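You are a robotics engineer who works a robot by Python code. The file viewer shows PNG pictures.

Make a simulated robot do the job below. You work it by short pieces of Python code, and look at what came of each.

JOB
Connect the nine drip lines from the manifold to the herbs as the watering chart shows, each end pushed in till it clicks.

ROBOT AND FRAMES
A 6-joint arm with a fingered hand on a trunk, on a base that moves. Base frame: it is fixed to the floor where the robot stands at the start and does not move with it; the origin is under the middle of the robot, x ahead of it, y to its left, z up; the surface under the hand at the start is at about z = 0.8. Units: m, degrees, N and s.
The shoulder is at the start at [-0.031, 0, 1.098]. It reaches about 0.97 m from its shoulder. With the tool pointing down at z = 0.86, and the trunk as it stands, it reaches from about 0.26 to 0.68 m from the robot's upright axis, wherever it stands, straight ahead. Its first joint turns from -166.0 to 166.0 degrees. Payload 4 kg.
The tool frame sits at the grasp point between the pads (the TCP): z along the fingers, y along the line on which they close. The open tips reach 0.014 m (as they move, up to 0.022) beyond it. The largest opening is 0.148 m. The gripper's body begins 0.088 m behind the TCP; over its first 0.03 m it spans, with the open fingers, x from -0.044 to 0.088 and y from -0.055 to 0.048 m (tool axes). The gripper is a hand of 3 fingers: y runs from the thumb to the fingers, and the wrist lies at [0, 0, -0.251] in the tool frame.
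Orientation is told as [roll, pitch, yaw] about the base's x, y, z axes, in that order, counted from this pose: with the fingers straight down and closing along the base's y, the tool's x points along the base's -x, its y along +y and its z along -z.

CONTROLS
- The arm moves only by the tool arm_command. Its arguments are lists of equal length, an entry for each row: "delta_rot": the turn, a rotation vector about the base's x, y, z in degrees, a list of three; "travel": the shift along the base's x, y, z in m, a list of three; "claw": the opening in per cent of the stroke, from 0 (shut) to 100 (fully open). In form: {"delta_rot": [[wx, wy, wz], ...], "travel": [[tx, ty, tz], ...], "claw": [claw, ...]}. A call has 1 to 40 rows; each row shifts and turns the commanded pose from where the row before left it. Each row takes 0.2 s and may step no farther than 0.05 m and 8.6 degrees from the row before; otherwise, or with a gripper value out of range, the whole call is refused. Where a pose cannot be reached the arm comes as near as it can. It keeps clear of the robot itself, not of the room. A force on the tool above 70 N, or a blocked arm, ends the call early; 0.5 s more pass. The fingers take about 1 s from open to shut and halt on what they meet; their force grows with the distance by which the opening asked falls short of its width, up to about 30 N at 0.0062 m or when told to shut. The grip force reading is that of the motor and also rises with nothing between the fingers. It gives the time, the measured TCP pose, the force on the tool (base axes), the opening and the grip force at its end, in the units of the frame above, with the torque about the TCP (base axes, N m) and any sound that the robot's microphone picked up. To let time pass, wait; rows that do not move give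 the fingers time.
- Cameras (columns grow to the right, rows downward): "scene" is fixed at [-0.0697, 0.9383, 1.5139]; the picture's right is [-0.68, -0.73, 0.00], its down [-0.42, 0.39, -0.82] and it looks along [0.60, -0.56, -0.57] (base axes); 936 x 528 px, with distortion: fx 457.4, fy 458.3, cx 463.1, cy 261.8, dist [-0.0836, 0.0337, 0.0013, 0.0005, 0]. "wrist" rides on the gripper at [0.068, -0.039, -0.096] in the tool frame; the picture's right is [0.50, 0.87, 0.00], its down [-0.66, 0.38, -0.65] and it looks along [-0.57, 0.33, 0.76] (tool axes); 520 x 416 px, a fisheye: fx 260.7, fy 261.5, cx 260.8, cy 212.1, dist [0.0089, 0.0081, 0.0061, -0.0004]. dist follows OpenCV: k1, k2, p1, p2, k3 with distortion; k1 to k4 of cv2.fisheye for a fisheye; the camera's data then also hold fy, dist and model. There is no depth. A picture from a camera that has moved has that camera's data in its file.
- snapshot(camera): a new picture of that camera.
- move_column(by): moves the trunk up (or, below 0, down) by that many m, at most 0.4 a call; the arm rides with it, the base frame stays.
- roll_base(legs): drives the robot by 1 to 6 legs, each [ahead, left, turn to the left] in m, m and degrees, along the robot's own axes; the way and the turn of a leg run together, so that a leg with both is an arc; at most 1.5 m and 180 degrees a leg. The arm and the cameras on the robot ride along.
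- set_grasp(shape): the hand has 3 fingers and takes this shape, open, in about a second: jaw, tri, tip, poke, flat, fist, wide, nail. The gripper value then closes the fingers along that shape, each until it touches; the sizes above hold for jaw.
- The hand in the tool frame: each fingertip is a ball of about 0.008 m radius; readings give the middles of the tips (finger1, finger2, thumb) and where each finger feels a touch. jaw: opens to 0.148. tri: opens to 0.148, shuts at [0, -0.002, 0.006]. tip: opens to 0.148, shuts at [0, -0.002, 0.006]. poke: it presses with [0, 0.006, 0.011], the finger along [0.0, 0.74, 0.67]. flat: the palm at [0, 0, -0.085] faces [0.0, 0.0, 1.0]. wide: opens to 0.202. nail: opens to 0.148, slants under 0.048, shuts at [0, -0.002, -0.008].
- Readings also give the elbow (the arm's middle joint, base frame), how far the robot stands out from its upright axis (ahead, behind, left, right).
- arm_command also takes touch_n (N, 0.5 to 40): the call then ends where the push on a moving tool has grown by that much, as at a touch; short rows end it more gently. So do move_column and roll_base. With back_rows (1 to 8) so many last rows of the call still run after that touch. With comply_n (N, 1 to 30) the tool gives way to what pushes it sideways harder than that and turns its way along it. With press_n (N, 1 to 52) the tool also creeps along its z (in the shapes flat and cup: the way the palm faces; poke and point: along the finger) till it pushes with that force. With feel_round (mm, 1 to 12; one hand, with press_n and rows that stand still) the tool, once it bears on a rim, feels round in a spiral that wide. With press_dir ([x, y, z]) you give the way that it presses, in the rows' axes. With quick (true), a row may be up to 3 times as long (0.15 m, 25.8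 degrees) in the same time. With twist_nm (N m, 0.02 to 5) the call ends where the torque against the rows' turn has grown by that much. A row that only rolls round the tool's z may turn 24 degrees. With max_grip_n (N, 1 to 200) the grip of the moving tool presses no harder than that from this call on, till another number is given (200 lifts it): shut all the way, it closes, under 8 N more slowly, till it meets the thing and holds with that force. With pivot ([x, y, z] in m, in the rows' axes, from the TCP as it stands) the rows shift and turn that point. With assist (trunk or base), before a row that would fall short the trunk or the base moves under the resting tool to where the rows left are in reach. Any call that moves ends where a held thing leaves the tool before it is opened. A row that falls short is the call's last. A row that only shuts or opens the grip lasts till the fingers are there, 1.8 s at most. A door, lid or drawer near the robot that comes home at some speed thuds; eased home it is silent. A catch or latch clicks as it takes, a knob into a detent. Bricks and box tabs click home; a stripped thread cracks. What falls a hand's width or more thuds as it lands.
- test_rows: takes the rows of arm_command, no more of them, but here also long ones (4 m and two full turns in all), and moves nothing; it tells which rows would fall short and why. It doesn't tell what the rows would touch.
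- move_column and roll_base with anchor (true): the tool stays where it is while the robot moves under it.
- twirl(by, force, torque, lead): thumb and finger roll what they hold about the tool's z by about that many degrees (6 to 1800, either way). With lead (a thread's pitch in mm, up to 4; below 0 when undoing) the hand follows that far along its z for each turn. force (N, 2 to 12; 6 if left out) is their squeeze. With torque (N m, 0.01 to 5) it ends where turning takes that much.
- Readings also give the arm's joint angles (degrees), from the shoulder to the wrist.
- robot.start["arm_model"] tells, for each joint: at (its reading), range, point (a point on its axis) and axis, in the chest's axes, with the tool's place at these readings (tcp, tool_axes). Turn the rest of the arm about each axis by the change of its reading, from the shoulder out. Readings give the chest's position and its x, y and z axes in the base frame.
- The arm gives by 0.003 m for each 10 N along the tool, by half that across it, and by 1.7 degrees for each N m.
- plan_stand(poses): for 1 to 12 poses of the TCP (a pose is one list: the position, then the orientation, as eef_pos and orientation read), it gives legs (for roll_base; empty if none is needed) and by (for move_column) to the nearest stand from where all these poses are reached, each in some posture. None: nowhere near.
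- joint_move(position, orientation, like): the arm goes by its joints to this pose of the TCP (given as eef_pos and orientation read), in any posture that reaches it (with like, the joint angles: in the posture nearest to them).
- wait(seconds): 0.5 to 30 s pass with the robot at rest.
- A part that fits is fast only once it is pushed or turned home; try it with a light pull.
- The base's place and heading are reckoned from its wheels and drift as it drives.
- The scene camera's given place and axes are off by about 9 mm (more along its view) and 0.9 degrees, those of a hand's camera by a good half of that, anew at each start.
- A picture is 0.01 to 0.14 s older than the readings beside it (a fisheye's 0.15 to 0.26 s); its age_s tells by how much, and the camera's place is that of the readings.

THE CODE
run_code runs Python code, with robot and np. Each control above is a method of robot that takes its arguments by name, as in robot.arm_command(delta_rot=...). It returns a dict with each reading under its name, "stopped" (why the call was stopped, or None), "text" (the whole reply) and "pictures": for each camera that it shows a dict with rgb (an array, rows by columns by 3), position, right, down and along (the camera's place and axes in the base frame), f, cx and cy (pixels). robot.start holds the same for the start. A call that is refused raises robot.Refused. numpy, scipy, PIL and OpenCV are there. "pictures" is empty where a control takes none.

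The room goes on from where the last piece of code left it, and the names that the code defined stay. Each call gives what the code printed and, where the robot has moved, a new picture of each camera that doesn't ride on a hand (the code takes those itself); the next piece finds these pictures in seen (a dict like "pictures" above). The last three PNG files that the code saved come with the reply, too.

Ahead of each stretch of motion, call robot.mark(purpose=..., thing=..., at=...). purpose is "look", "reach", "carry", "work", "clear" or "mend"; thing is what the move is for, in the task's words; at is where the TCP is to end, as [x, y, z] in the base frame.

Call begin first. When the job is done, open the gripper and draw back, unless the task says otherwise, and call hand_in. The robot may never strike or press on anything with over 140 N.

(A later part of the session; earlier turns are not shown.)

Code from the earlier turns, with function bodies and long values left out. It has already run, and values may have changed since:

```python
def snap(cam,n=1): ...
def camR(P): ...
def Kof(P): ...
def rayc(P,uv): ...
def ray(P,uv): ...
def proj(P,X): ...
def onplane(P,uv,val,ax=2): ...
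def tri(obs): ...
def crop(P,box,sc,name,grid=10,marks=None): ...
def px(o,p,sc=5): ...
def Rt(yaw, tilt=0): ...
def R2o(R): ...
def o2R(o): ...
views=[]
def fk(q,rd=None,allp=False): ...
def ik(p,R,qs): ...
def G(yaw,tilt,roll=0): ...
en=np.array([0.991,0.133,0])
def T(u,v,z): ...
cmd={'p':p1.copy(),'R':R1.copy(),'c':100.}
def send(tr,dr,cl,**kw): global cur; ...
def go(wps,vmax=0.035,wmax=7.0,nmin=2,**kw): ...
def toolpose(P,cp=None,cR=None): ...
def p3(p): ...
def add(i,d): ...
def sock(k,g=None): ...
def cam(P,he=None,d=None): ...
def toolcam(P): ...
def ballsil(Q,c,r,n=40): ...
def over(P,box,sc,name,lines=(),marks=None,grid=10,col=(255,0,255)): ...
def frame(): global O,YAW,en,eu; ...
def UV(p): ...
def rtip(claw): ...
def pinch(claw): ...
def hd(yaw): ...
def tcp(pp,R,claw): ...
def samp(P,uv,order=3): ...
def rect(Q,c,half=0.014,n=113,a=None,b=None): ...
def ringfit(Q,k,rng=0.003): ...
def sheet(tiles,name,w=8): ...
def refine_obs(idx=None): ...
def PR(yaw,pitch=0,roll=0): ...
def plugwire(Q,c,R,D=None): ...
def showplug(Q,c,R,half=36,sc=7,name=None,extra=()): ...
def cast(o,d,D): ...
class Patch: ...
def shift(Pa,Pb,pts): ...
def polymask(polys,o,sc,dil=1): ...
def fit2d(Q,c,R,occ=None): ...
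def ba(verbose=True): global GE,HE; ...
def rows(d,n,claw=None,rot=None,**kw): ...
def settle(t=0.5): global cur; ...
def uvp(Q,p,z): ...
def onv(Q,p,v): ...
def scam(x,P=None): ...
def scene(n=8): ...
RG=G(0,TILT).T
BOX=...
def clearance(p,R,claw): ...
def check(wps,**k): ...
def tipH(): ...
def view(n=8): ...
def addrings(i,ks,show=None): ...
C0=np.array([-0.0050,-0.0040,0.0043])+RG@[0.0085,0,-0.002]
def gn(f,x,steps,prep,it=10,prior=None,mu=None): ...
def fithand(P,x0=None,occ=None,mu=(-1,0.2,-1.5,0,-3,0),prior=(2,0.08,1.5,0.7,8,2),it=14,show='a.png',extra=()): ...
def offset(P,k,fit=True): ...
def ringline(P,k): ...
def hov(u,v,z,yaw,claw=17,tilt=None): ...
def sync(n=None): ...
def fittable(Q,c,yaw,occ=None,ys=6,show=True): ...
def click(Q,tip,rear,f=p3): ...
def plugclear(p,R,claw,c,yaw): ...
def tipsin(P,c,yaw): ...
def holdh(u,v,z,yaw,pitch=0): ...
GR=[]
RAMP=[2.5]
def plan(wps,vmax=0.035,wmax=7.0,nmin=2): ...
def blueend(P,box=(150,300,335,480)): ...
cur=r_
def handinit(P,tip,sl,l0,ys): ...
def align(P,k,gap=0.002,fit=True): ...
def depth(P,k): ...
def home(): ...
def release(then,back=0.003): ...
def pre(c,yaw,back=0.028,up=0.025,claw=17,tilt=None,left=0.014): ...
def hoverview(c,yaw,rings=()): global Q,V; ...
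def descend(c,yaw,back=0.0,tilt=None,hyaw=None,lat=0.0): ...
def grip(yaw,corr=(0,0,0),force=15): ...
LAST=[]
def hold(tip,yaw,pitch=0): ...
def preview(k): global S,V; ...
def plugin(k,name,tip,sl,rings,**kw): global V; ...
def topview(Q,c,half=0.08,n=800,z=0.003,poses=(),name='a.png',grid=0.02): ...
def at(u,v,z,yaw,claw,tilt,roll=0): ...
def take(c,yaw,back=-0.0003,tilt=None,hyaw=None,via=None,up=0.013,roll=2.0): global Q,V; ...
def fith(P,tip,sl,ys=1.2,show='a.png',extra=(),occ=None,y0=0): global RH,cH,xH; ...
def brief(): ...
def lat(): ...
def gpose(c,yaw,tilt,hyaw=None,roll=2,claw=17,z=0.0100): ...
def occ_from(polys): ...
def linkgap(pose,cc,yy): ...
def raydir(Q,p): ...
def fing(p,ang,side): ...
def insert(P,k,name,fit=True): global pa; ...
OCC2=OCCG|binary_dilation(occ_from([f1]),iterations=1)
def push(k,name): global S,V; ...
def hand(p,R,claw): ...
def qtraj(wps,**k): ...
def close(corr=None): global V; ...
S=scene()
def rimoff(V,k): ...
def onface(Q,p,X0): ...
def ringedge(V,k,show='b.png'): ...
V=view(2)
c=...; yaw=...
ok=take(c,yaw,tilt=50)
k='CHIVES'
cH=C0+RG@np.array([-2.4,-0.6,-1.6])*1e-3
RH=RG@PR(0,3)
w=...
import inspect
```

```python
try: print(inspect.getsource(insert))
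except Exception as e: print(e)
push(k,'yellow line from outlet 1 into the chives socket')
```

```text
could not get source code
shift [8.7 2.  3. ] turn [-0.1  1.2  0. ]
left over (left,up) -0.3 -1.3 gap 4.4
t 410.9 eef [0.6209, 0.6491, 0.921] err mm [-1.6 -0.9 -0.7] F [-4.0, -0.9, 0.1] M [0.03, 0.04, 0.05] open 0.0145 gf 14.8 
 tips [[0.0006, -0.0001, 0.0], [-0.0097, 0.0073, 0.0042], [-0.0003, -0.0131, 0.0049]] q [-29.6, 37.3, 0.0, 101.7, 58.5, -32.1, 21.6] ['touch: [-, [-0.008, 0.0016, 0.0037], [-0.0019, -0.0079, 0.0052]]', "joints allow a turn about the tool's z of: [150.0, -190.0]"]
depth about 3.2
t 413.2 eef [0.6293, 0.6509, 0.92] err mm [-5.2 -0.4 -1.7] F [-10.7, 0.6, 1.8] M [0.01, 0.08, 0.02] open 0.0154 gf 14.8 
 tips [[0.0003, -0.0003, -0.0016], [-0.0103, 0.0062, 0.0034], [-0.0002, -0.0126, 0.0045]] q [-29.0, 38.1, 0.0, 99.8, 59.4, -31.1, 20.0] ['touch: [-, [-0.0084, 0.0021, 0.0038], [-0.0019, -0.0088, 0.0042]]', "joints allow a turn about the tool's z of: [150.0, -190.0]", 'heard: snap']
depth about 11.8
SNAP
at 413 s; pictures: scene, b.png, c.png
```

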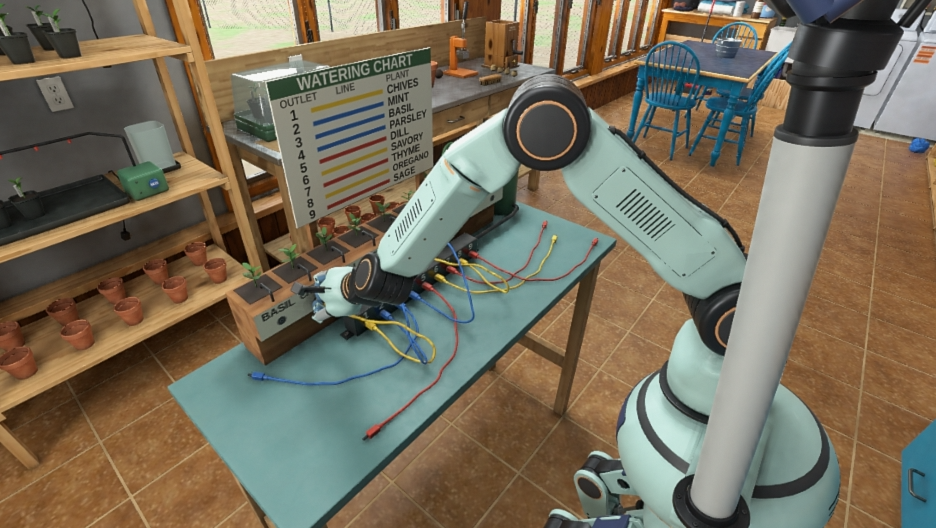

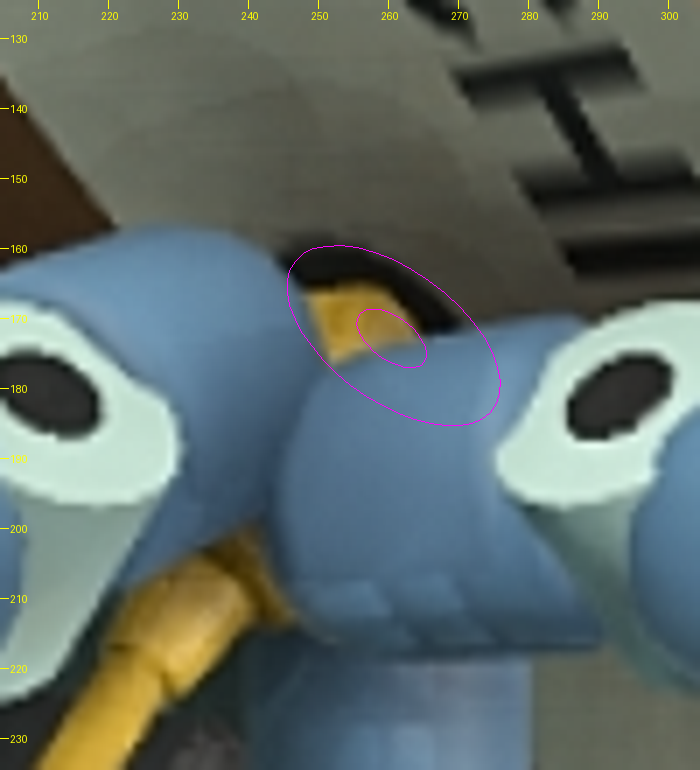

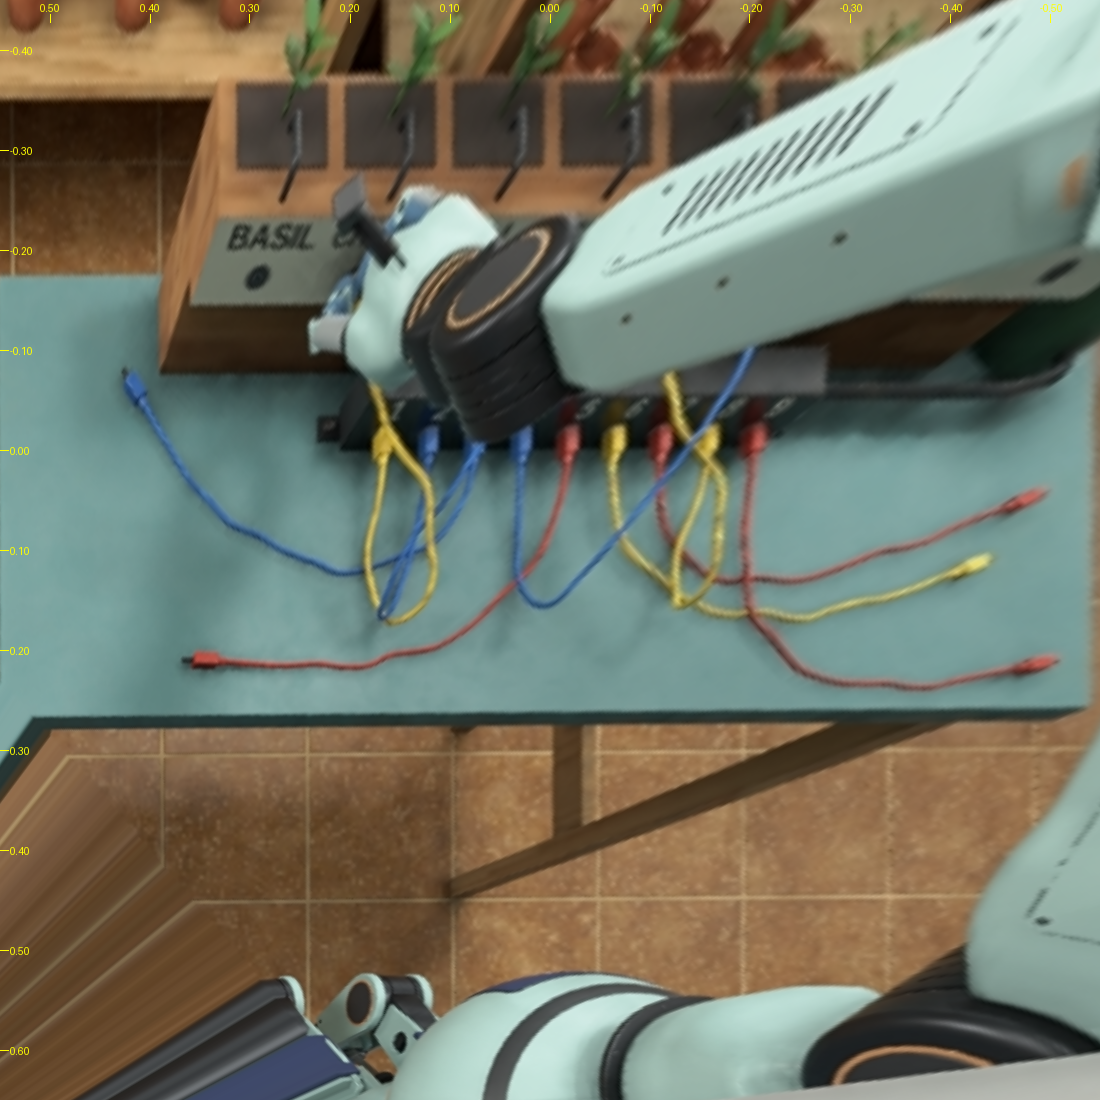

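```python
c,yaw=T(0.346,0.21,0.0057),96
cs,ys_,t=fittable(cam(S) if 'tp2' not in S else S,c,yaw,occ=np.zeros((528,936),bool)) if False else (None,None,None)
topview(S,c,0.08,800,0.006,[],name='a.png')
pp=pre(c,yaw,tilt=49)
w=[hov(0.275,0.03,0.155,20,tilt=55),hov(0.32,0.12,0.145,60,tilt=50),hov(0.335,0.2,0.085,90,tilt=49),pp]
RAMP[0]=3
print(UV(pp[0]),UV(cmd['p'])); print(check(w)); print(qtraj(w))
```

```text
[0.3136 0.2242 0.0452] [ 0.2551 -0.0396  0.1217]
rows 16 ok False min [-30.  23.   0.  98. -84. -43.  18.] max [-17.  39.   0. 121.  61. -23.  91.] step 17.0 {'planter': -3, 'plants': 10, 'table': 29}
False
[[-29.  39.   0.  98.  61. -31.  18.]
 [-29.  36.   0. 101.  58. -30.  20.]
 [-30.  33.   0. 106.  52. -30.  24.]
 [-30.  28.   0. 112.  43. -29.  29.]
 [-30.  26.   0. 116.  30. -27.  36.]
 [-29.  24.   0. 119.  16. -25.  44.]
 [-28.  23.   0. 120.   1. -24.  54.]
 [-26.  23.   0. 120. -16. -23.  65.]
 [-25.  23.   0. 120. -34. -23.  76.]
 [-24.  23.   0. 120. -50. -25.  85.]
 [-23.  23.   0. 121. -61. -28.  90.]
 [-22.  24.   0. 121. -69. -32.  91.]
 [-21.  27.   0. 121. -75. -35.  90.]
 [-21.  30.   0. 120. -82. -38.  89.]
 [-20.  33.   0. 120. -83. -41.  85.]
 [-18.  35.   0. 120. -84. -43.  81.]
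 [-17.  37.   0. 120. -84. -43.  79.]]
at 413 s; pictures: a.png
```

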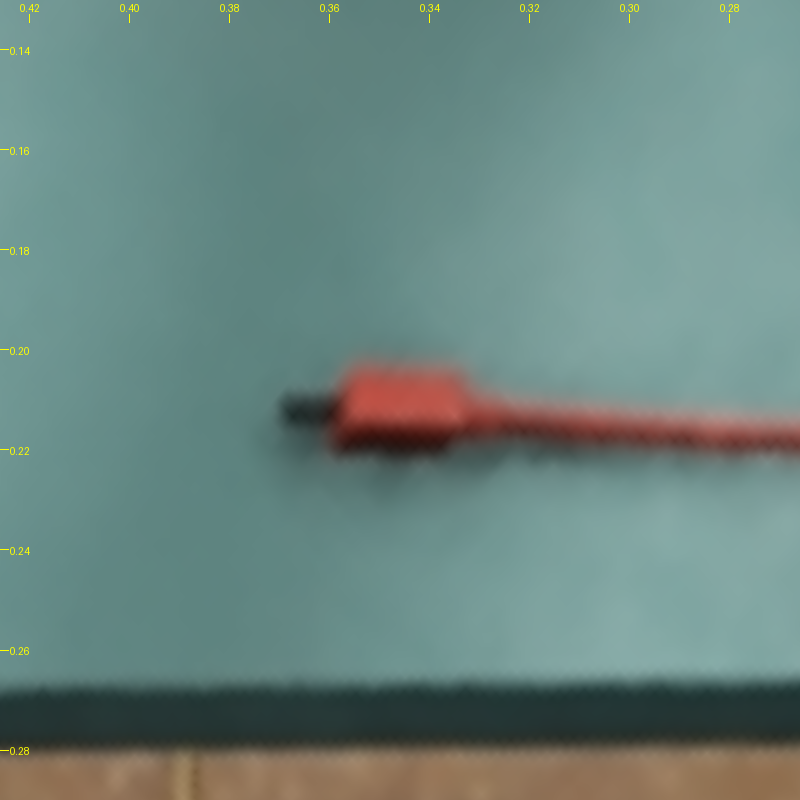

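```python
c,yaw=T(0.346,0.212,0.0057),95
pp=pre(c,yaw,tilt=49); w[-1]=pp
robot.mark(purpose='reach',thing='free end of the red line from outlet 5',at=[float(x) for x in pp[0]])
RAMP[0]=3
if release(w): c,yaw=hoverview(c,yaw)
```

```text
rows 15 ok True min [-31.  23.   0. 105. -83. -43.  29.] max [-18.  37.   0. 121.  52. -23.  91.] step 18.0 {'planter': 9, 'plants': 19, 'table': 29}
t 417.4 eef [0.3633, 0.68, 0.8441] err mm [ 0.1 -0.1 -1.1] F [0.2, -0.2, -0.3] M [0.02, 0.03, -0.02] open 0.0256 gf 0.0 
 tips [[0.0179, 0.0106, 0.006], [-0.0173, 0.01, 0.0056], [-0.0004, -0.0201, 0.0066]] q [-17.5, 36.5, 0.0, 121.6, -82.3, -43.3, 77.5] ["joints allow a turn about the tool's z of: [90.0, -250.0]"]
t 417.9 eef [0.3634, 0.6801, 0.8443] err mm [ 0.2  0.  -0.9] F [-0.7, 0.2, -0.7] M [0.02, -0.01, 0.03] open 0.0256 gf 0.1 
 tips [[0.0179, 0.0106, 0.006], [-0.0173, 0.01, 0.0056], [-0.0004, -0.0201, 0.0066]] q [-17.5, 36.5, 0.0, 121.5, -82.4, -43.1, 77.7] ['mean force: [-0.32, -0.19, 0.05]']
plug uv [0.3469 0.2098 0.0057] yaw 93.3 dx [ 2.09  1.16 -1.74] rms 0.54
at 418 s; pictures: scene, a.png, b.png
```

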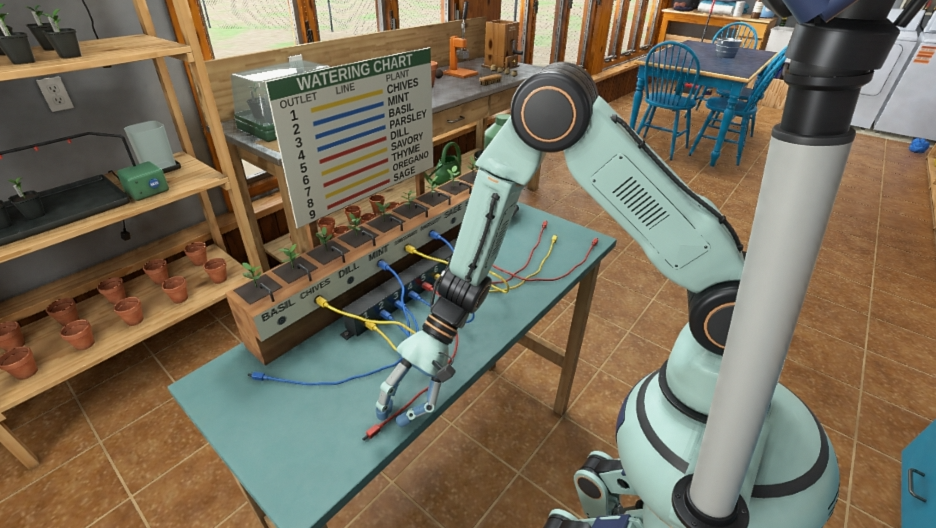

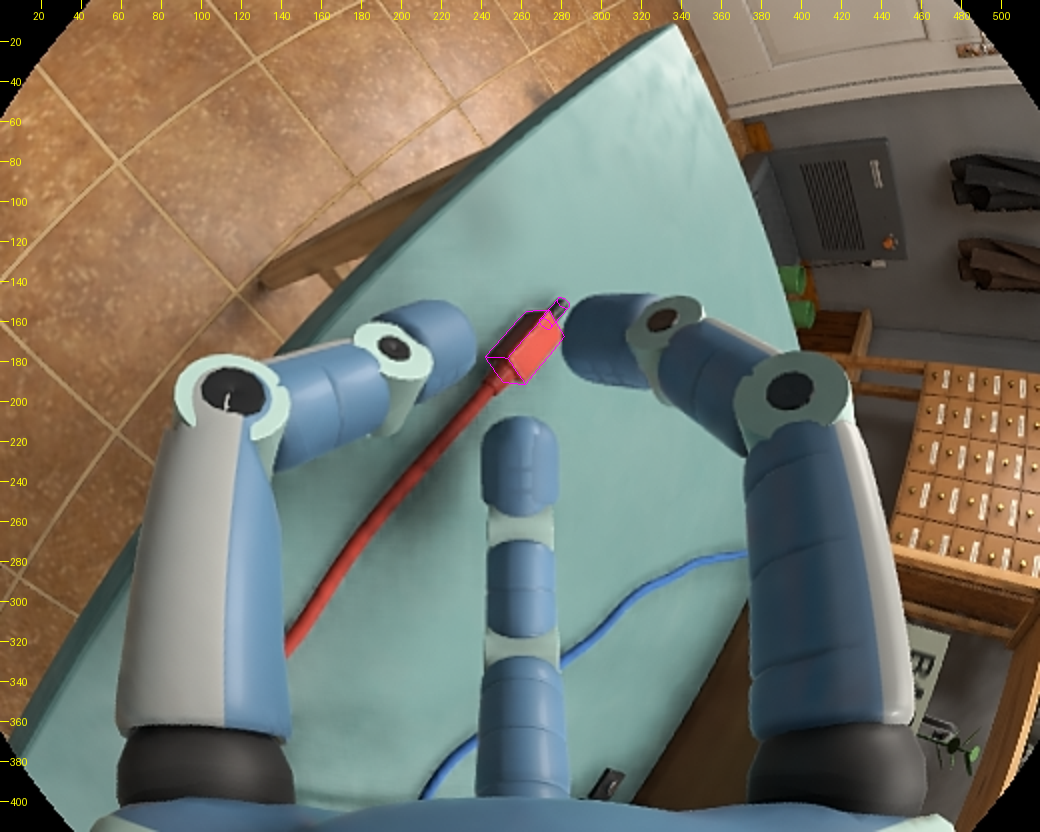

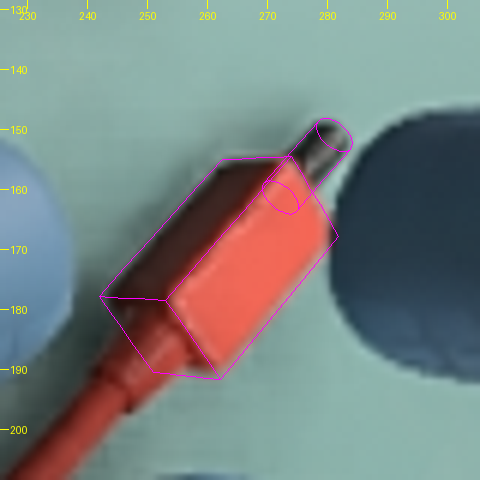

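```python
RAMP[0]=2.5; take(c,yaw,tilt=49)
```

```text
rows 6 ok True min [-20.  37.   0. 115. -83. -43.  78.] max [-17.  42.   0. 121. -81. -42.  83.] step 2.0 {'table': 5}
t 420.0 eef [0.3757, 0.7095, 0.8216] err mm [-1.4 -1.2  0.2] F [0.0, -0.1, 1.0] M [0.04, 0.0, 0.0] open 0.0256 gf 0.1 
 tips [[0.0179, 0.0106, 0.006], [-0.0173, 0.01, 0.0056], [-0.0004, -0.0201, 0.0066]] q [-20.4, 41.3, 0.0, 115.6, -80.8, -41.6, 81.5] ['mean force: [0.24, -0.41, -0.12]']
plug uv [0.3462 0.2086 0.0057] yaw 94.3 dx [ 1.24 -0.64  1.  ] rms 0.42
tips in plug frame [[14.4, 0.8, 27.3], [-6.4, -15.1, 3.8], [-5.4, 19.4, 4.1]] mid [-5.9  2.1  4. ]
t 421.3 eef [0.3788, 0.7102, 0.8182] err mm [-0.4 -0.4 -0.3] F [-0.7, -0.9, 0.3] M [0.0, -0.02, 0.0] open 0.0175 gf 10.7 
 tips [[0.0045, 0.0016, 0.0003], [-0.0083, 0.0081, 0.0039], [-0.0004, -0.0127, 0.0047]] q [-20.3, 41.9, 0.0, 115.0, -80.8, -41.6, 81.5] ['mean force: [-0.15, -0.08, 0.22]', 'touch: [[-0.0017, 0.0043, 0.0072], [-0.0064, 0.0029, 0.0048], [-0.0027, -0.008, 0.004]]', "joints allow a turn about the tool's z of: [90.0, -250.0]"]
tips in grip frame [[-6.0, -0.1, 13.5], [-7.1, -12.1, 4.9], [-8.4, 9.8, 1.5]] side tips height difference 3.4
at 421 s; pictures: scene, c.png, b.png
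```

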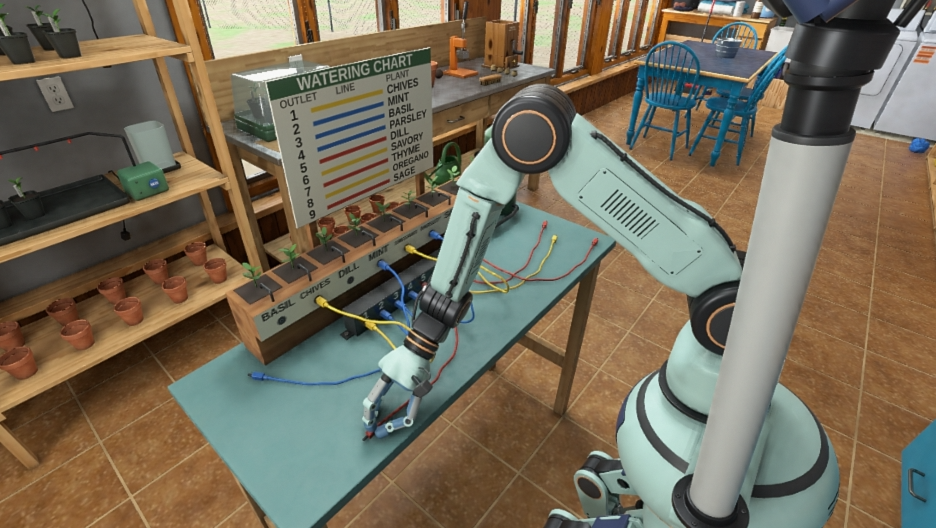

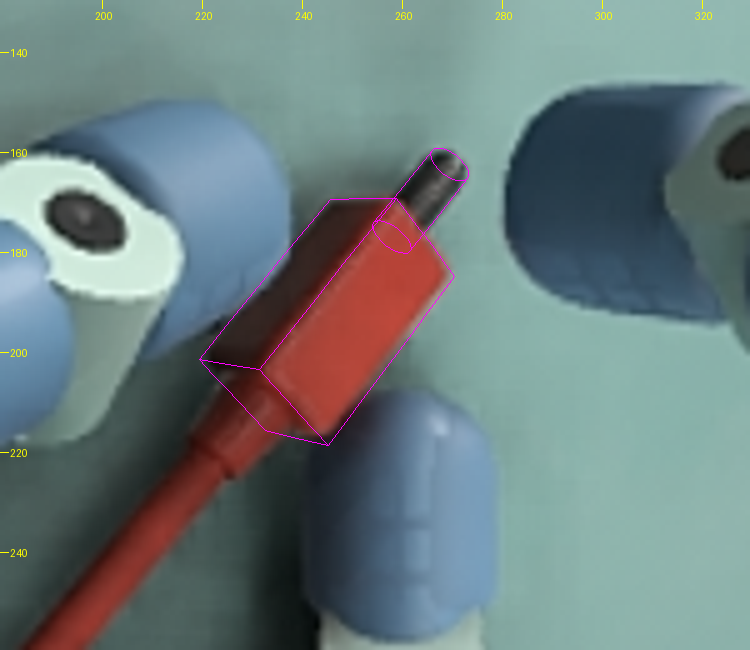

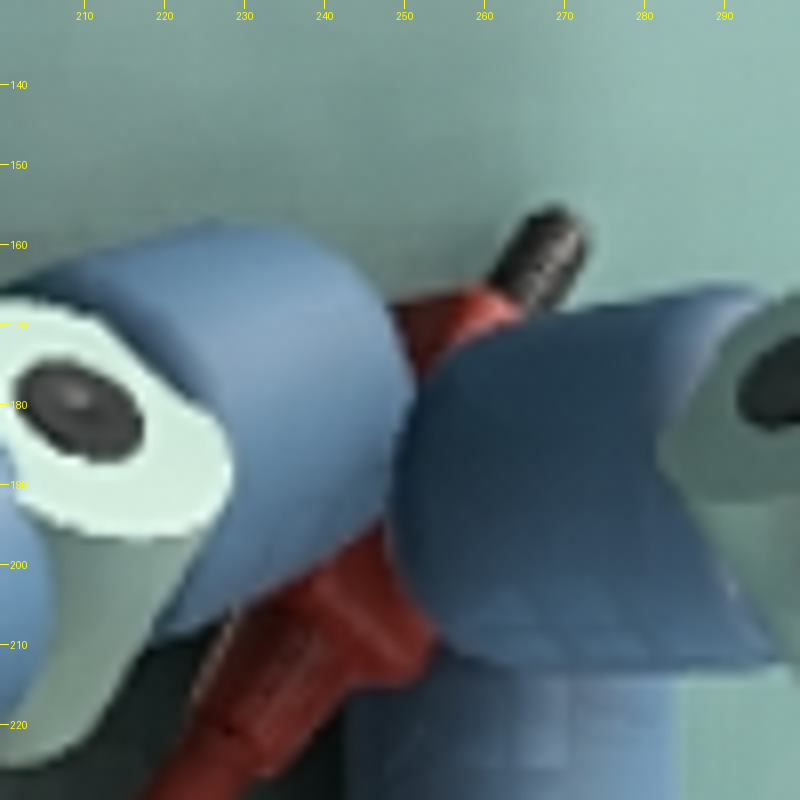

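```python
k='DILL'
fith(V,(268.5,159),(227.5,222.5),ys=3); sync(); cH=C0+RG@np.array([-1.6,-0.8,-1.0])*1e-3; RH=RG@PR(0,2)
w=[holdh(0.335,0.205,0.04,88,-4),holdh(0.28,0.18,0.155,55,8),holdh(0.205,0.11,0.245,20,14),holdh(0.17,0.03,0.215,6,7),holdh(0.17,-0.004,0.137,6.5,-2),hold(sock(k)-0.013*en,YAW)]
RAMP[0]=3.5; ok=check(w); print(qtraj(w))
if ok:
    robot.mark(purpose='carry',thing='red line from outlet 5 to the dill socket',at=[float(x) for x in w[-1][0]])
    go(w); RAMP[0]=2.5; GR.append((cur['fingertips'],cur.get('touch'))); preview(k); GR.append((cur['fingertips'],cur.get('touch')))
```

```text
lat -1.07 init [-3.4 -1.1 -0.8  2.6  3.2  0. ] inhand [-3.42 -1.07 -0.42  1.92  3.03 -1.49] rms 0.67 tip [19.33 -0.13  0.79] px [[269.5 159. ]]
rows 19 ok True min [-30.  10.   0. 114. -81. -58.  36.] max [-17.  42.   0. 146.  41. -35.  81.] step 11.0 {'planter': 27, 'table': 4}
[[-20.  42.   0. 115. -81. -42.  81.]
 [-20.  41.   0. 117. -78. -43.  79.]
 [-18.  39.   0. 120. -73. -46.  74.]
 [-17.  36.   0. 125. -65. -48.  70.]
 [-17.  32.   0. 130. -56. -50.  66.]
 [-18.  28.   0. 135. -47. -53.  64.]
 [-19.  25.   0. 139. -38. -56.  62.]
 [-20.  22.   0. 142. -29. -58.  61.]
 [-22.  19.   0. 145. -19. -58.  59.]
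 [-24.  15.   0. 146.  -9. -56.  58.]
 [-26.  11.   0. 146.   1. -54.  55.]
 [-28.  10.   0. 144.  12. -53.  51.]
 [-30.  11.   0. 142.  22. -55.  48.]
 [-28.  12.   0. 136.  29. -50.  44.]
 [-27.  16.   0. 130.  36. -45.  40.]
 [-26.  20.   0. 124.  41. -42.  36.]
 [-24.  24.   0. 120.  41. -38.  36.]
 [-23.  28.   0. 117.  40. -35.  36.]
 [-22.  31.   0. 115.  39. -35.  38.]
 [-22.  33.   0. 114.  38. -36.  38.]]
t 425.6 eef [0.6137, 0.5593, 0.9201] err mm [-0.3 -3.7  1. ] F [-0.4, 0.5, -0.3] M [0.01, 0.01, -0.01] open 0.0163 gf 15.3 
 tips [[0.0018, 0.0012, 0.0006], [-0.0101, 0.0059, 0.004], [-0.0001, -0.0137, 0.0038]] q [-21.7, 32.6, 0.0, 114.2, 37.4, -36.0, 38.8] ['touch: [[-0.0046, 0.0031, 0.0073], [-0.0088, 0.0021, 0.0037], [-0.0022, -0.0097, 0.0038]]', "joints allow a turn about the tool's z of: [130.0, -210.0]"]
t 426.1 eef [0.6136, 0.559, 0.9199] err mm [-0.4 -4.   0.8] F [-0.2, 1.4, -0.7] M [0.0, 0.01, 0.0] open 0.0162 gf 15.1 
 tips [[0.0009, 0.0008, -0.0007], [-0.0101, 0.0059, 0.004], [-0.0001, -0.0137, 0.0038]] q [-21.6, 32.6, 0.0, 114.2, 37.2, -36.0, 38.9] ['mean force: [-0.27, -0.22, 0.19]', 'touch: [[-0.0038, 0.0028, 0.0066], [-0.0074, 0.0026, 0.0041], [-0.0017, -0.0092, 0.0041]]']
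at 426 s; pictures: scene, b.png, a.png
```

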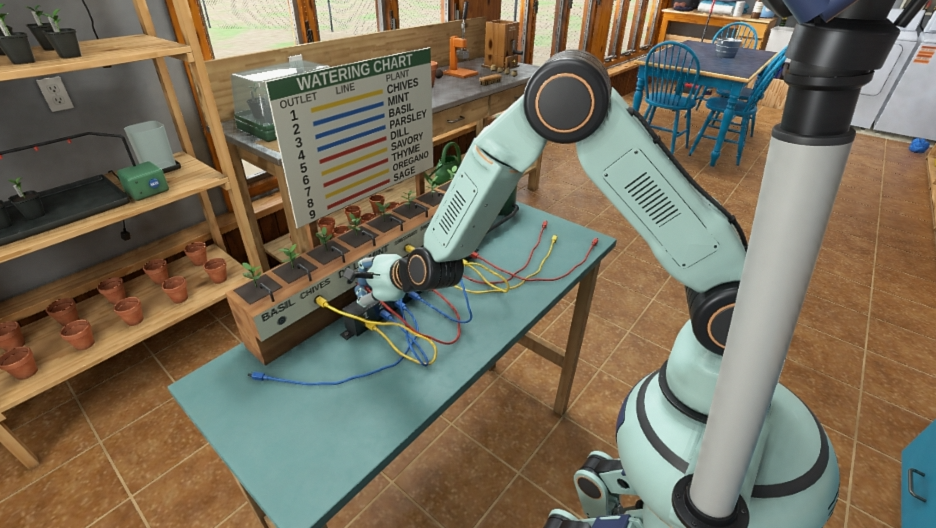

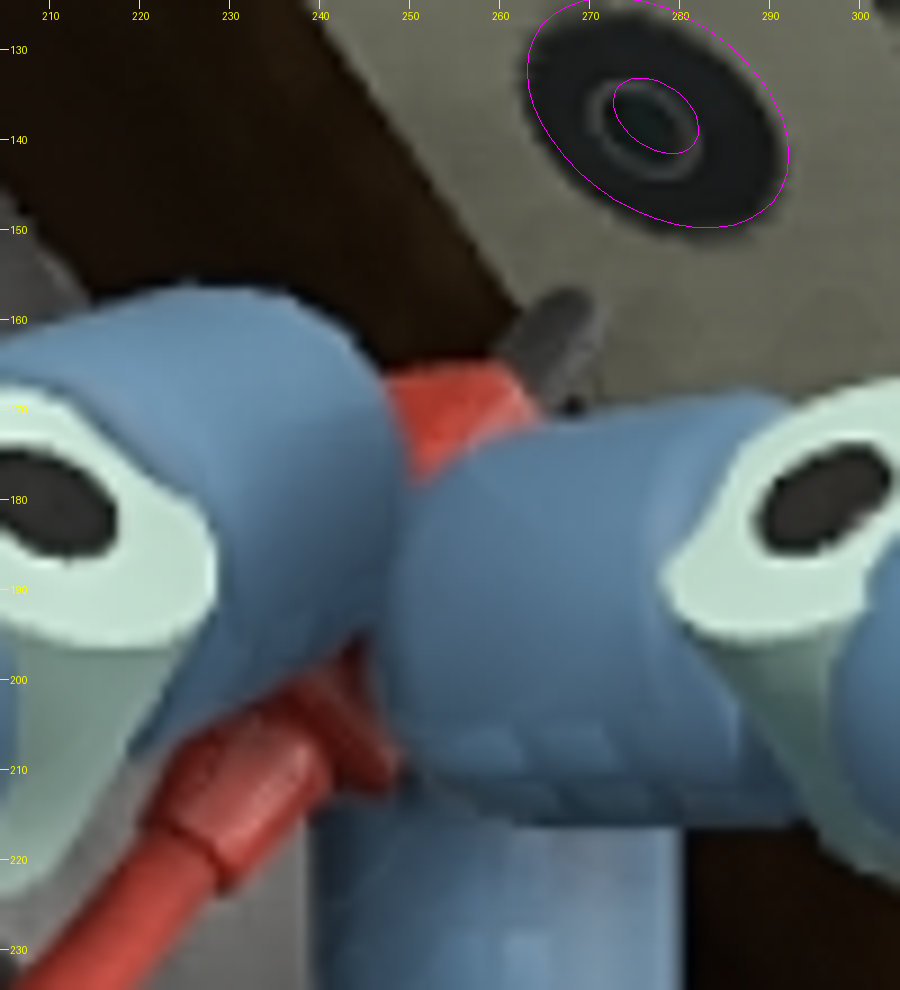

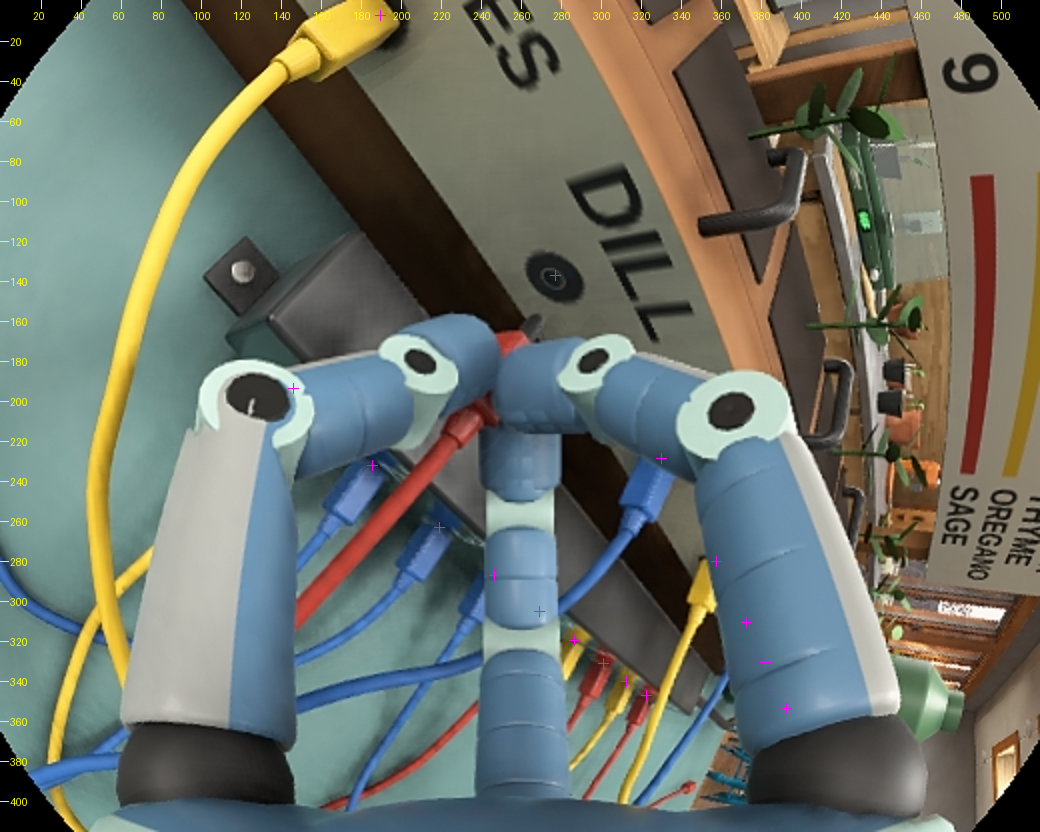

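```python
addrings(len(views)-1,['DILL']); ba(False); fith(V,(267.3,160),(225,218.5),ys=2.5,occ=OCC2,extra=ringline(V,k)); print(offset(V,k))
```

```text
DILL [-0.87 -1.04]; 
lat -0.31 init [-2.5 -0.3 -2.4 -1.3  1.6  0. ] inhand [-2.68 -0.31 -1.89 -1.16  2.76  1.01] rms 0.39 tip [20.08 -0.89 -0.79] px [[268.7 159.6]]
socket DILL - tip (in,left,up) mm [14.61  3.21 -0.64] ring res [ 0.   -0.02 -0.03] plug yaw -1.3 pitch 1.0
[ 0.0146  0.0032 -0.0006]
at 426 s; pictures: a.png
```

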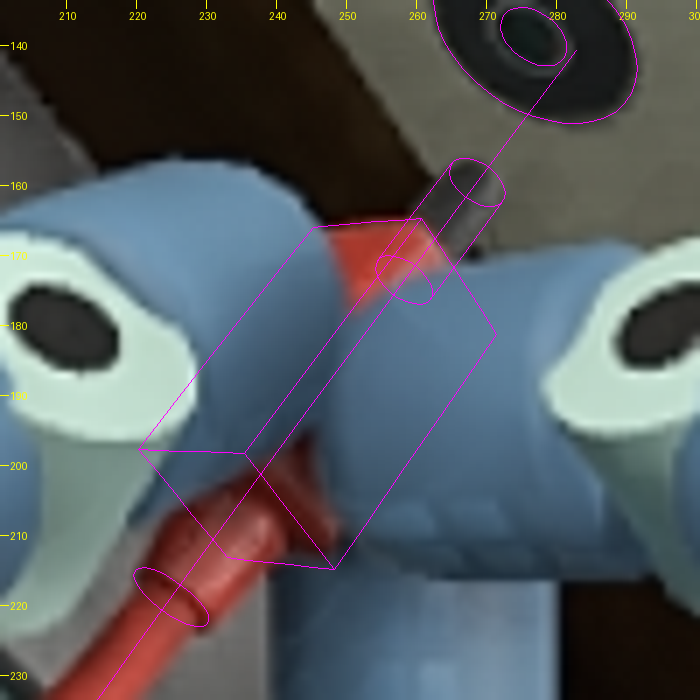

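```python
push(k,'red line from outlet 5 into the dill socket')
```

```text
shift [11.   3.8 -0.1] turn [-0.1  1.   1.3]
left over (left,up) -1.2 0.0 gap 0.3
t 429.1 eef [0.6312, 0.5655, 0.9176] err mm [-2.2 -1.3 -1.4] F [-4.0, -0.8, 1.2] M [-0.04, 0.01, 0.02] open 0.0165 gf 14.9 
 tips [[0.0004, 0.0012, -0.0008], [-0.011, 0.0058, 0.0041], [0.0002, -0.013, 0.0043]] q [-20.7, 33.9, 0.0, 110.5, 37.2, -32.7, 37.2] ['touch: [[-0.003, 0.0025, 0.0075], [-0.0074, 0.0026, 0.0038], [-0.0019, -0.0091, 0.0038]]', "joints allow a turn about the tool's z of: [130.0, -210.0]"]
depth about 3.8
t 431.4 eef [0.6396, 0.5658, 0.9199] err mm [-5.2 -2.3  0.9] F [-10.0, -0.2, 2.4] M [-0.01, 0.05, 0.02] open 0.0178 gf 15.5 
 tips [[0.0004, 0.0012, -0.0008], [-0.0109, 0.0064, 0.0035], [-0.0007, -0.0142, 0.0037]] q [-20.1, 34.4, 0.0, 108.6, 37.7, -30.8, 35.9] ['touch: [[-0.0033, 0.0006, 0.0073], [-0.008, 0.0015, 0.0033], [-0.0021, -0.0086, 0.0042]]', "joints allow a turn about the tool's z of: [130.0, -210.0]", 'heard: snap']
depth about 12.2
SNAP
at 431 s; pictures: scene, b.png, c.png
```

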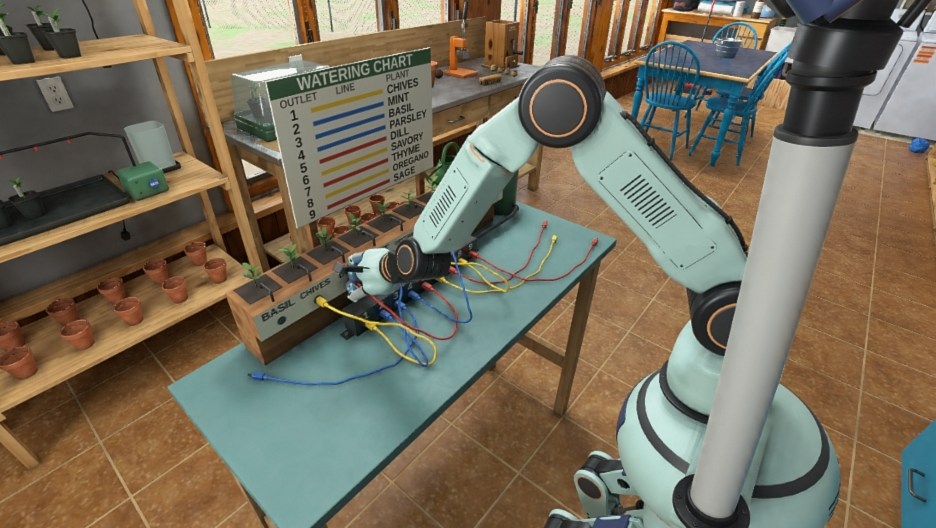

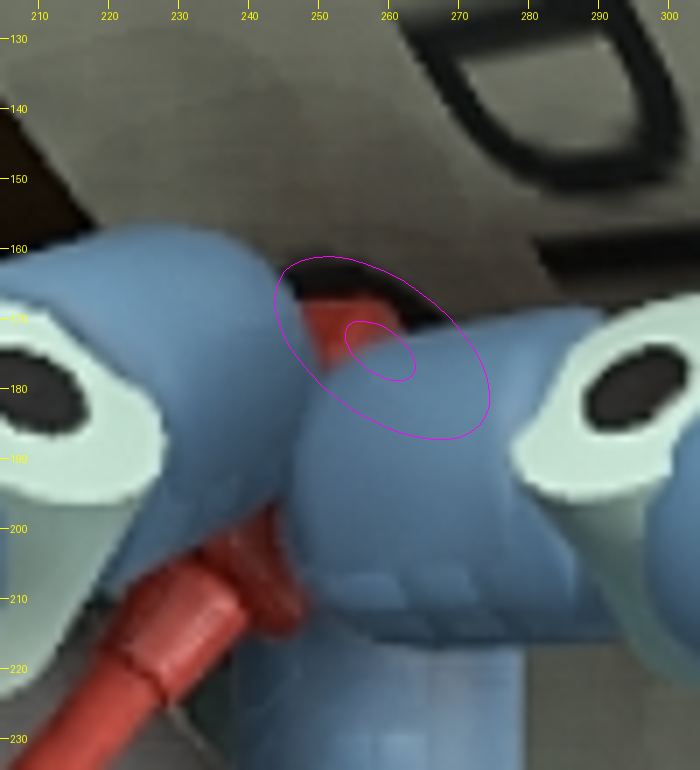

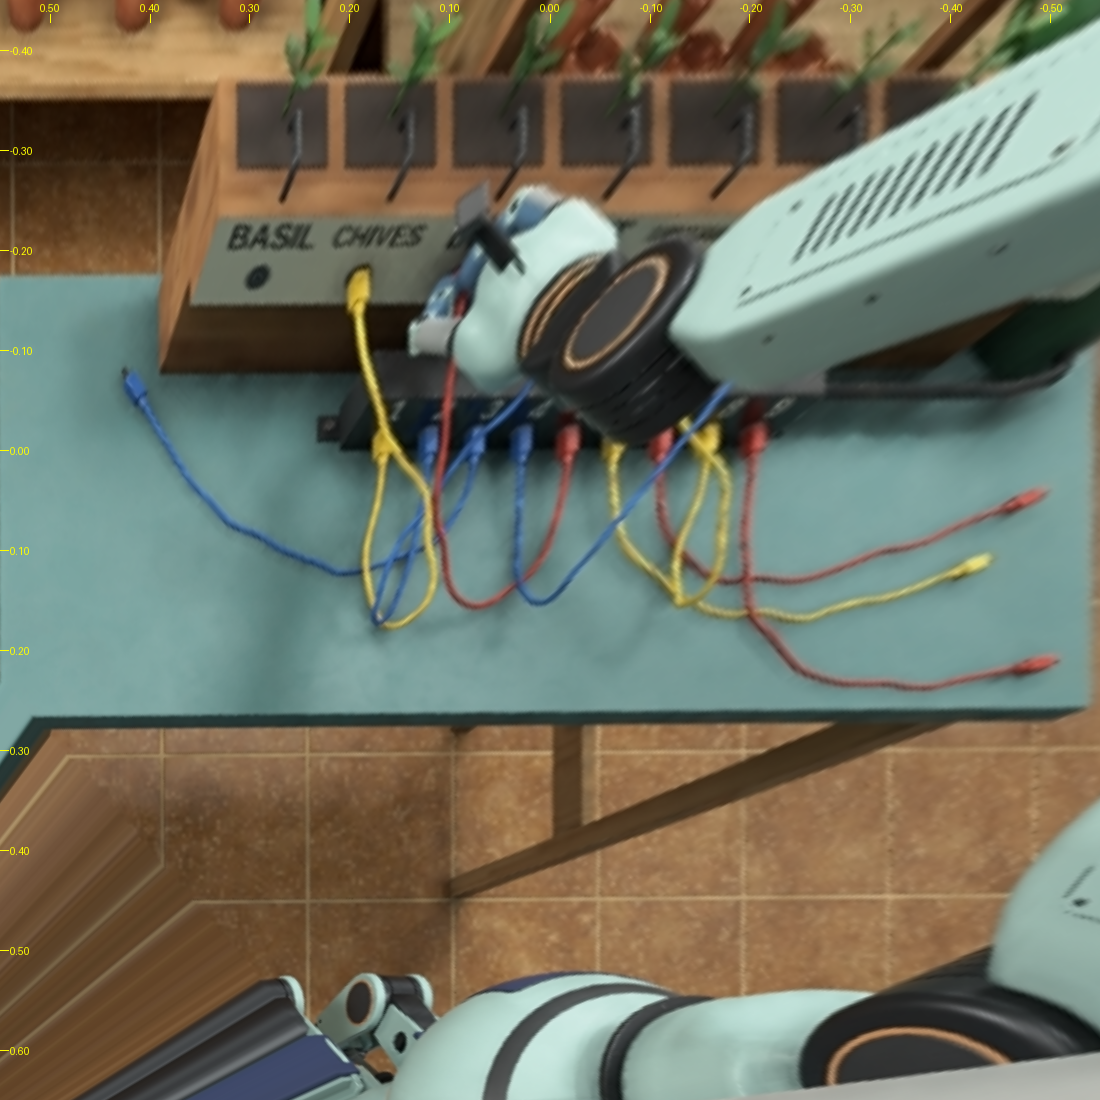

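```python
print(BOX)
c,yaw=T(0.416,-0.062,0.0057),36
for tl in (50,55,58,62):
  for hy in (36,26,16):
    g=gpose(c,yaw,tl,hy); q,e=ik(g[0],g[1],np.array([-30,50,0,80,20,-10,50.]))
    print(tl,hy,{k_:round(v*1e3) for k_,v in clearance(*g).items() if v<0.04},q.round(0),round(e,4))
topview(S,c,0.1,800,0.006,[gpose(c,yaw,55)],name='a.png')
```

```text
{'manifold': ((-0.206, 0.206), (-0.04, 0), (0, 0.056)), 'planter': ((-0.39, 0.39), (-0.13, -0.052), (0.086, 0.151)), 'pbase': ((-0.39, 0.39), (-0.15, -0.08), (0, 0.09)), 'plants': ((-0.37, 0.37), (-0.15, -0.062), (0.15, 0.22)), 'chart': ((-0.25, 0.25), (-0.2, -0.16), (0.15, 0.55)), 'bottle': ((-0.51, -0.42), (-0.15, -0.06), (0, 0.27)), 'hose': ((-0.48, -0.2), (-0.036, -0.0228), (0.0145, 0.0275))}
50 36 {'planter': 10, 'pbase': 8, 'table': 4} [-30.  57.   0.  75.  18. -11.  42.] 0.0
50 26 {'planter': 9, 'pbase': 10, 'table': 4} [-33.  58.   0.  74.  56. -16.  12.] 0.0
50 16 {'planter': 9, 'pbase': 12, 'table': 4} [-36.  60.   0.  70.  78. -24.  -0.] 0.0
55 36 {'planter': 6, 'pbase': 8, 'table': 3} [-30.  58.   0.  78.  10. -19.  50.] 0.0
55 26 {'planter': 7, 'pbase': 10, 'table': 3} [-34.  59.   0.  77.  40. -23.  29.] 0.0
55 16 {'planter': 8, 'pbase': 12, 'table': 3} [-37.  60.   0.  73.  63. -28.  14.] 0.0
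58 36 {'planter': 4, 'pbase': 8, 'table': 2} [-30.  58.   0.  80.   8. -24.  52.] 0.0
58 26 {'planter': 6, 'pbase': 10, 'table': 2} [-34.  59.   0.  78.  34. -27.  34.] 0.0
58 16 {'planter': 7, 'pbase': 12, 'table': 2} [-37.  61.   0.  74.  57. -32.  21.] 0.0
62 36 {'planter': 3, 'pbase': 8, 'table': 1} [-30.  59.   0.  81.   6. -30.  54.] 0.0
62 26 {'planter': 5, 'pbase': 10, 'table': 1} [-34.  60.   0.  79.  29. -33.  40.] 0.0
62 16 {'planter': 8, 'pbase': 12, 'table': 1} [-37.  62.   0.  75.  50. -37.  27.] 0.0
at 431 s; pictures: a.png
```

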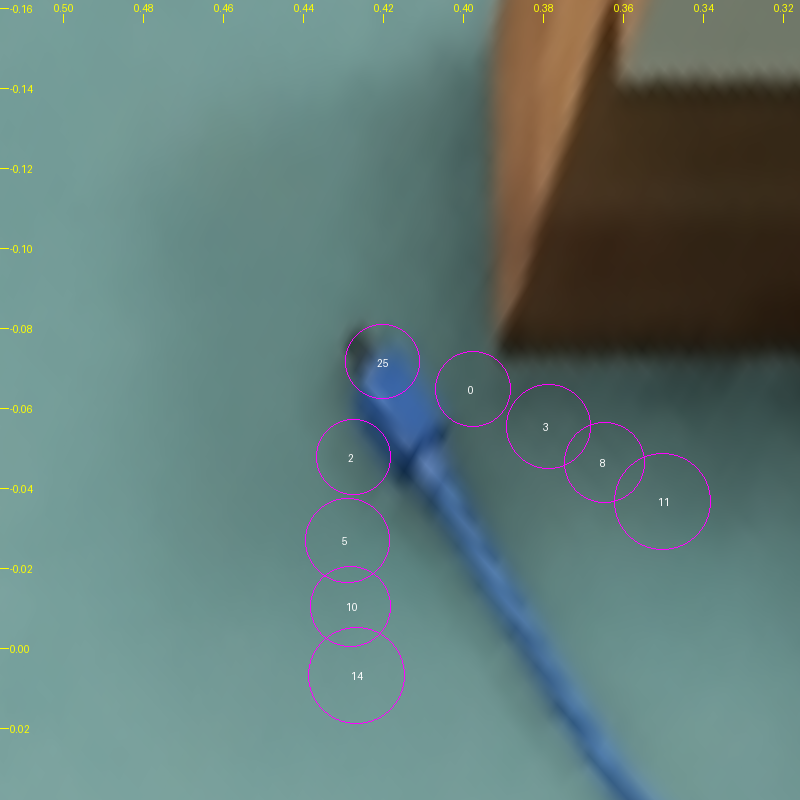

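```python
c,yaw=T(0.416,-0.062,0.0057),35
tl=52
pp=pre(c,yaw,tilt=tl)
print({k_:round(v*1e3) for k_,v in clearance(*pp).items() if v<0.04}, UV(pp[0]))
w=[hov(0.205,0.01,0.155,10,tilt=57),hov(0.32,0.025,0.135,24,tilt=55),hov(0.395,0.0,0.07,33,tilt=53),pp]
RAMP[0]=3
print(check(w)); print(qtraj(w))
tr,dr,cl,PP,RR=plan(w)
for p,R in zip(PP,RR.as_matrix()): print(UV(p).round(3),{k_:round(v*1e3) for k_,v in clearance(p,R,17).items() if v<0.03})
g=gpose(c,yaw,tl)
for s in np.linspace(0,1,6):
    p=pp[0]*(1-s)+g[0]*s; print(s,{k_:round(v*1e3) for k_,v in clearance(p,g[1],17).items() if v<0.03})
```

```text
{'planter': 22, 'pbase': 38, 'table': 28} [ 0.4124 -0.0262  0.0453]
rows 11 ok False min [-34.  27.   0.  85.  25. -34.  32.] max [-20.  52.   0. 116.  42. -18.  36.] step 6.0 {'planter': -4, 'plants': 10, 'table': 28}
False
[[-20.  35.   0. 107.  38. -30.  35.]
 [-21.  33.   0. 110.  39. -31.  35.]
 [-23.  29.   0. 113.  40. -32.  34.]
 [-26.  27.   0. 116.  42. -34.  33.]
 [-28.  27.   0. 116.  40. -32.  33.]
 [-31.  29.   0. 113.  39. -31.  33.]
 [-33.  32.   0. 109.  37. -28.  32.]
 [-34.  35.   0. 104.  35. -26.  32.]
 [-34.  41.   0.  99.  32. -24.  33.]
 [-34.  46.   0.  93.  27. -21.  35.]
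 [-33.  50.   0.  88.  26. -19.  35.]
 [-33.  52.   0.  85.  25. -18.  36.]]
[ 0.171 -0.041  0.119] {'planter': -9, 'plants': 1}
[ 0.175 -0.03   0.131] {'planter': -3, 'plants': 8}
[ 0.185 -0.01   0.152] {'planter': 20, 'plants': 27}
[0.205 0.009 0.167] {}
[0.236 0.019 0.164] {}
[0.278 0.025 0.157] {}
[0.317 0.025 0.147] {}
[0.349 0.019 0.13 ] {}
[0.378 0.008 0.103] {}
[ 0.4   -0.004  0.075] {'planter': 28}
[ 0.409 -0.018  0.056] {'planter': 23}
[ 0.412 -0.026  0.045] {'planter': 22, 'table': 28}
0.0 {'planter': 21, 'table': 27}
0.2 {'planter': 16, 'table': 23}
0.4 {'planter': 12, 'pbase': 26, 'table': 18}
0.6000000000000001 {'planter': 9, 'pbase': 20, 'table': 13}
0.8 {'planter': 8, 'pbase': 14, 'table': 8}
1.0 {'planter': 8, 'pbase': 8, 'table': 4}
at 431 s; pictures: none, as the robot has not moved
```

```python
robot.mark(purpose='reach',thing='free end of the blue line from outlet 3',at=[float(x) for x in pp[0]])
RAMP[0]=3
if release(w): c,yaw=hoverview(c,yaw)
```

```text
rows 11 ok True min [-34.  27.   0.  85.  25. -40.  32.] max [-22.  52.   0. 116.  41. -18.  42.] step 6.0 {'planter': 9, 'plants': 19, 'table': 28}
t 434.8 eef [0.6044, 0.8038, 0.845] err mm [ 0.8 -2.4 -0.3] F [0.0, -0.2, -0.4] M [0.03, -0.03, 0.03] open 0.0257 gf 0.0 
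 tips [[0.0179, 0.0092, 0.0056], [-0.0175, 0.0097, 0.0059], [0.0002, -0.02, 0.0061]] q [-32.9, 51.6, 0.0, 85.5, 24.3, -18.5, 36.5] ["joints allow a turn about the tool's z of: [130.0, -210.0]"]
t 435.3 eef [0.6041, 0.8034, 0.8453] err mm [ 0.5 -2.8 -0. ] F [-0.3, -0.3, 0.1] M [-0.01, 0.01, 0.01] open 0.0257 gf 0.0 
 tips [[0.0179, 0.0092, 0.0056], [-0.0175, 0.0097, 0.0059], [0.0002, -0.02, 0.0061]] q [-32.8, 51.5, 0.0, 85.6, 24.0, -18.6, 36.7] ['mean force: [0.13, 0.17, -0.28]']
plug uv [ 0.4156 -0.0573  0.0057] yaw 36.9 dx [-4.65 -0.97  1.93] rms 0.51
at 435 s; pictures: scene, a.png, b.png
```

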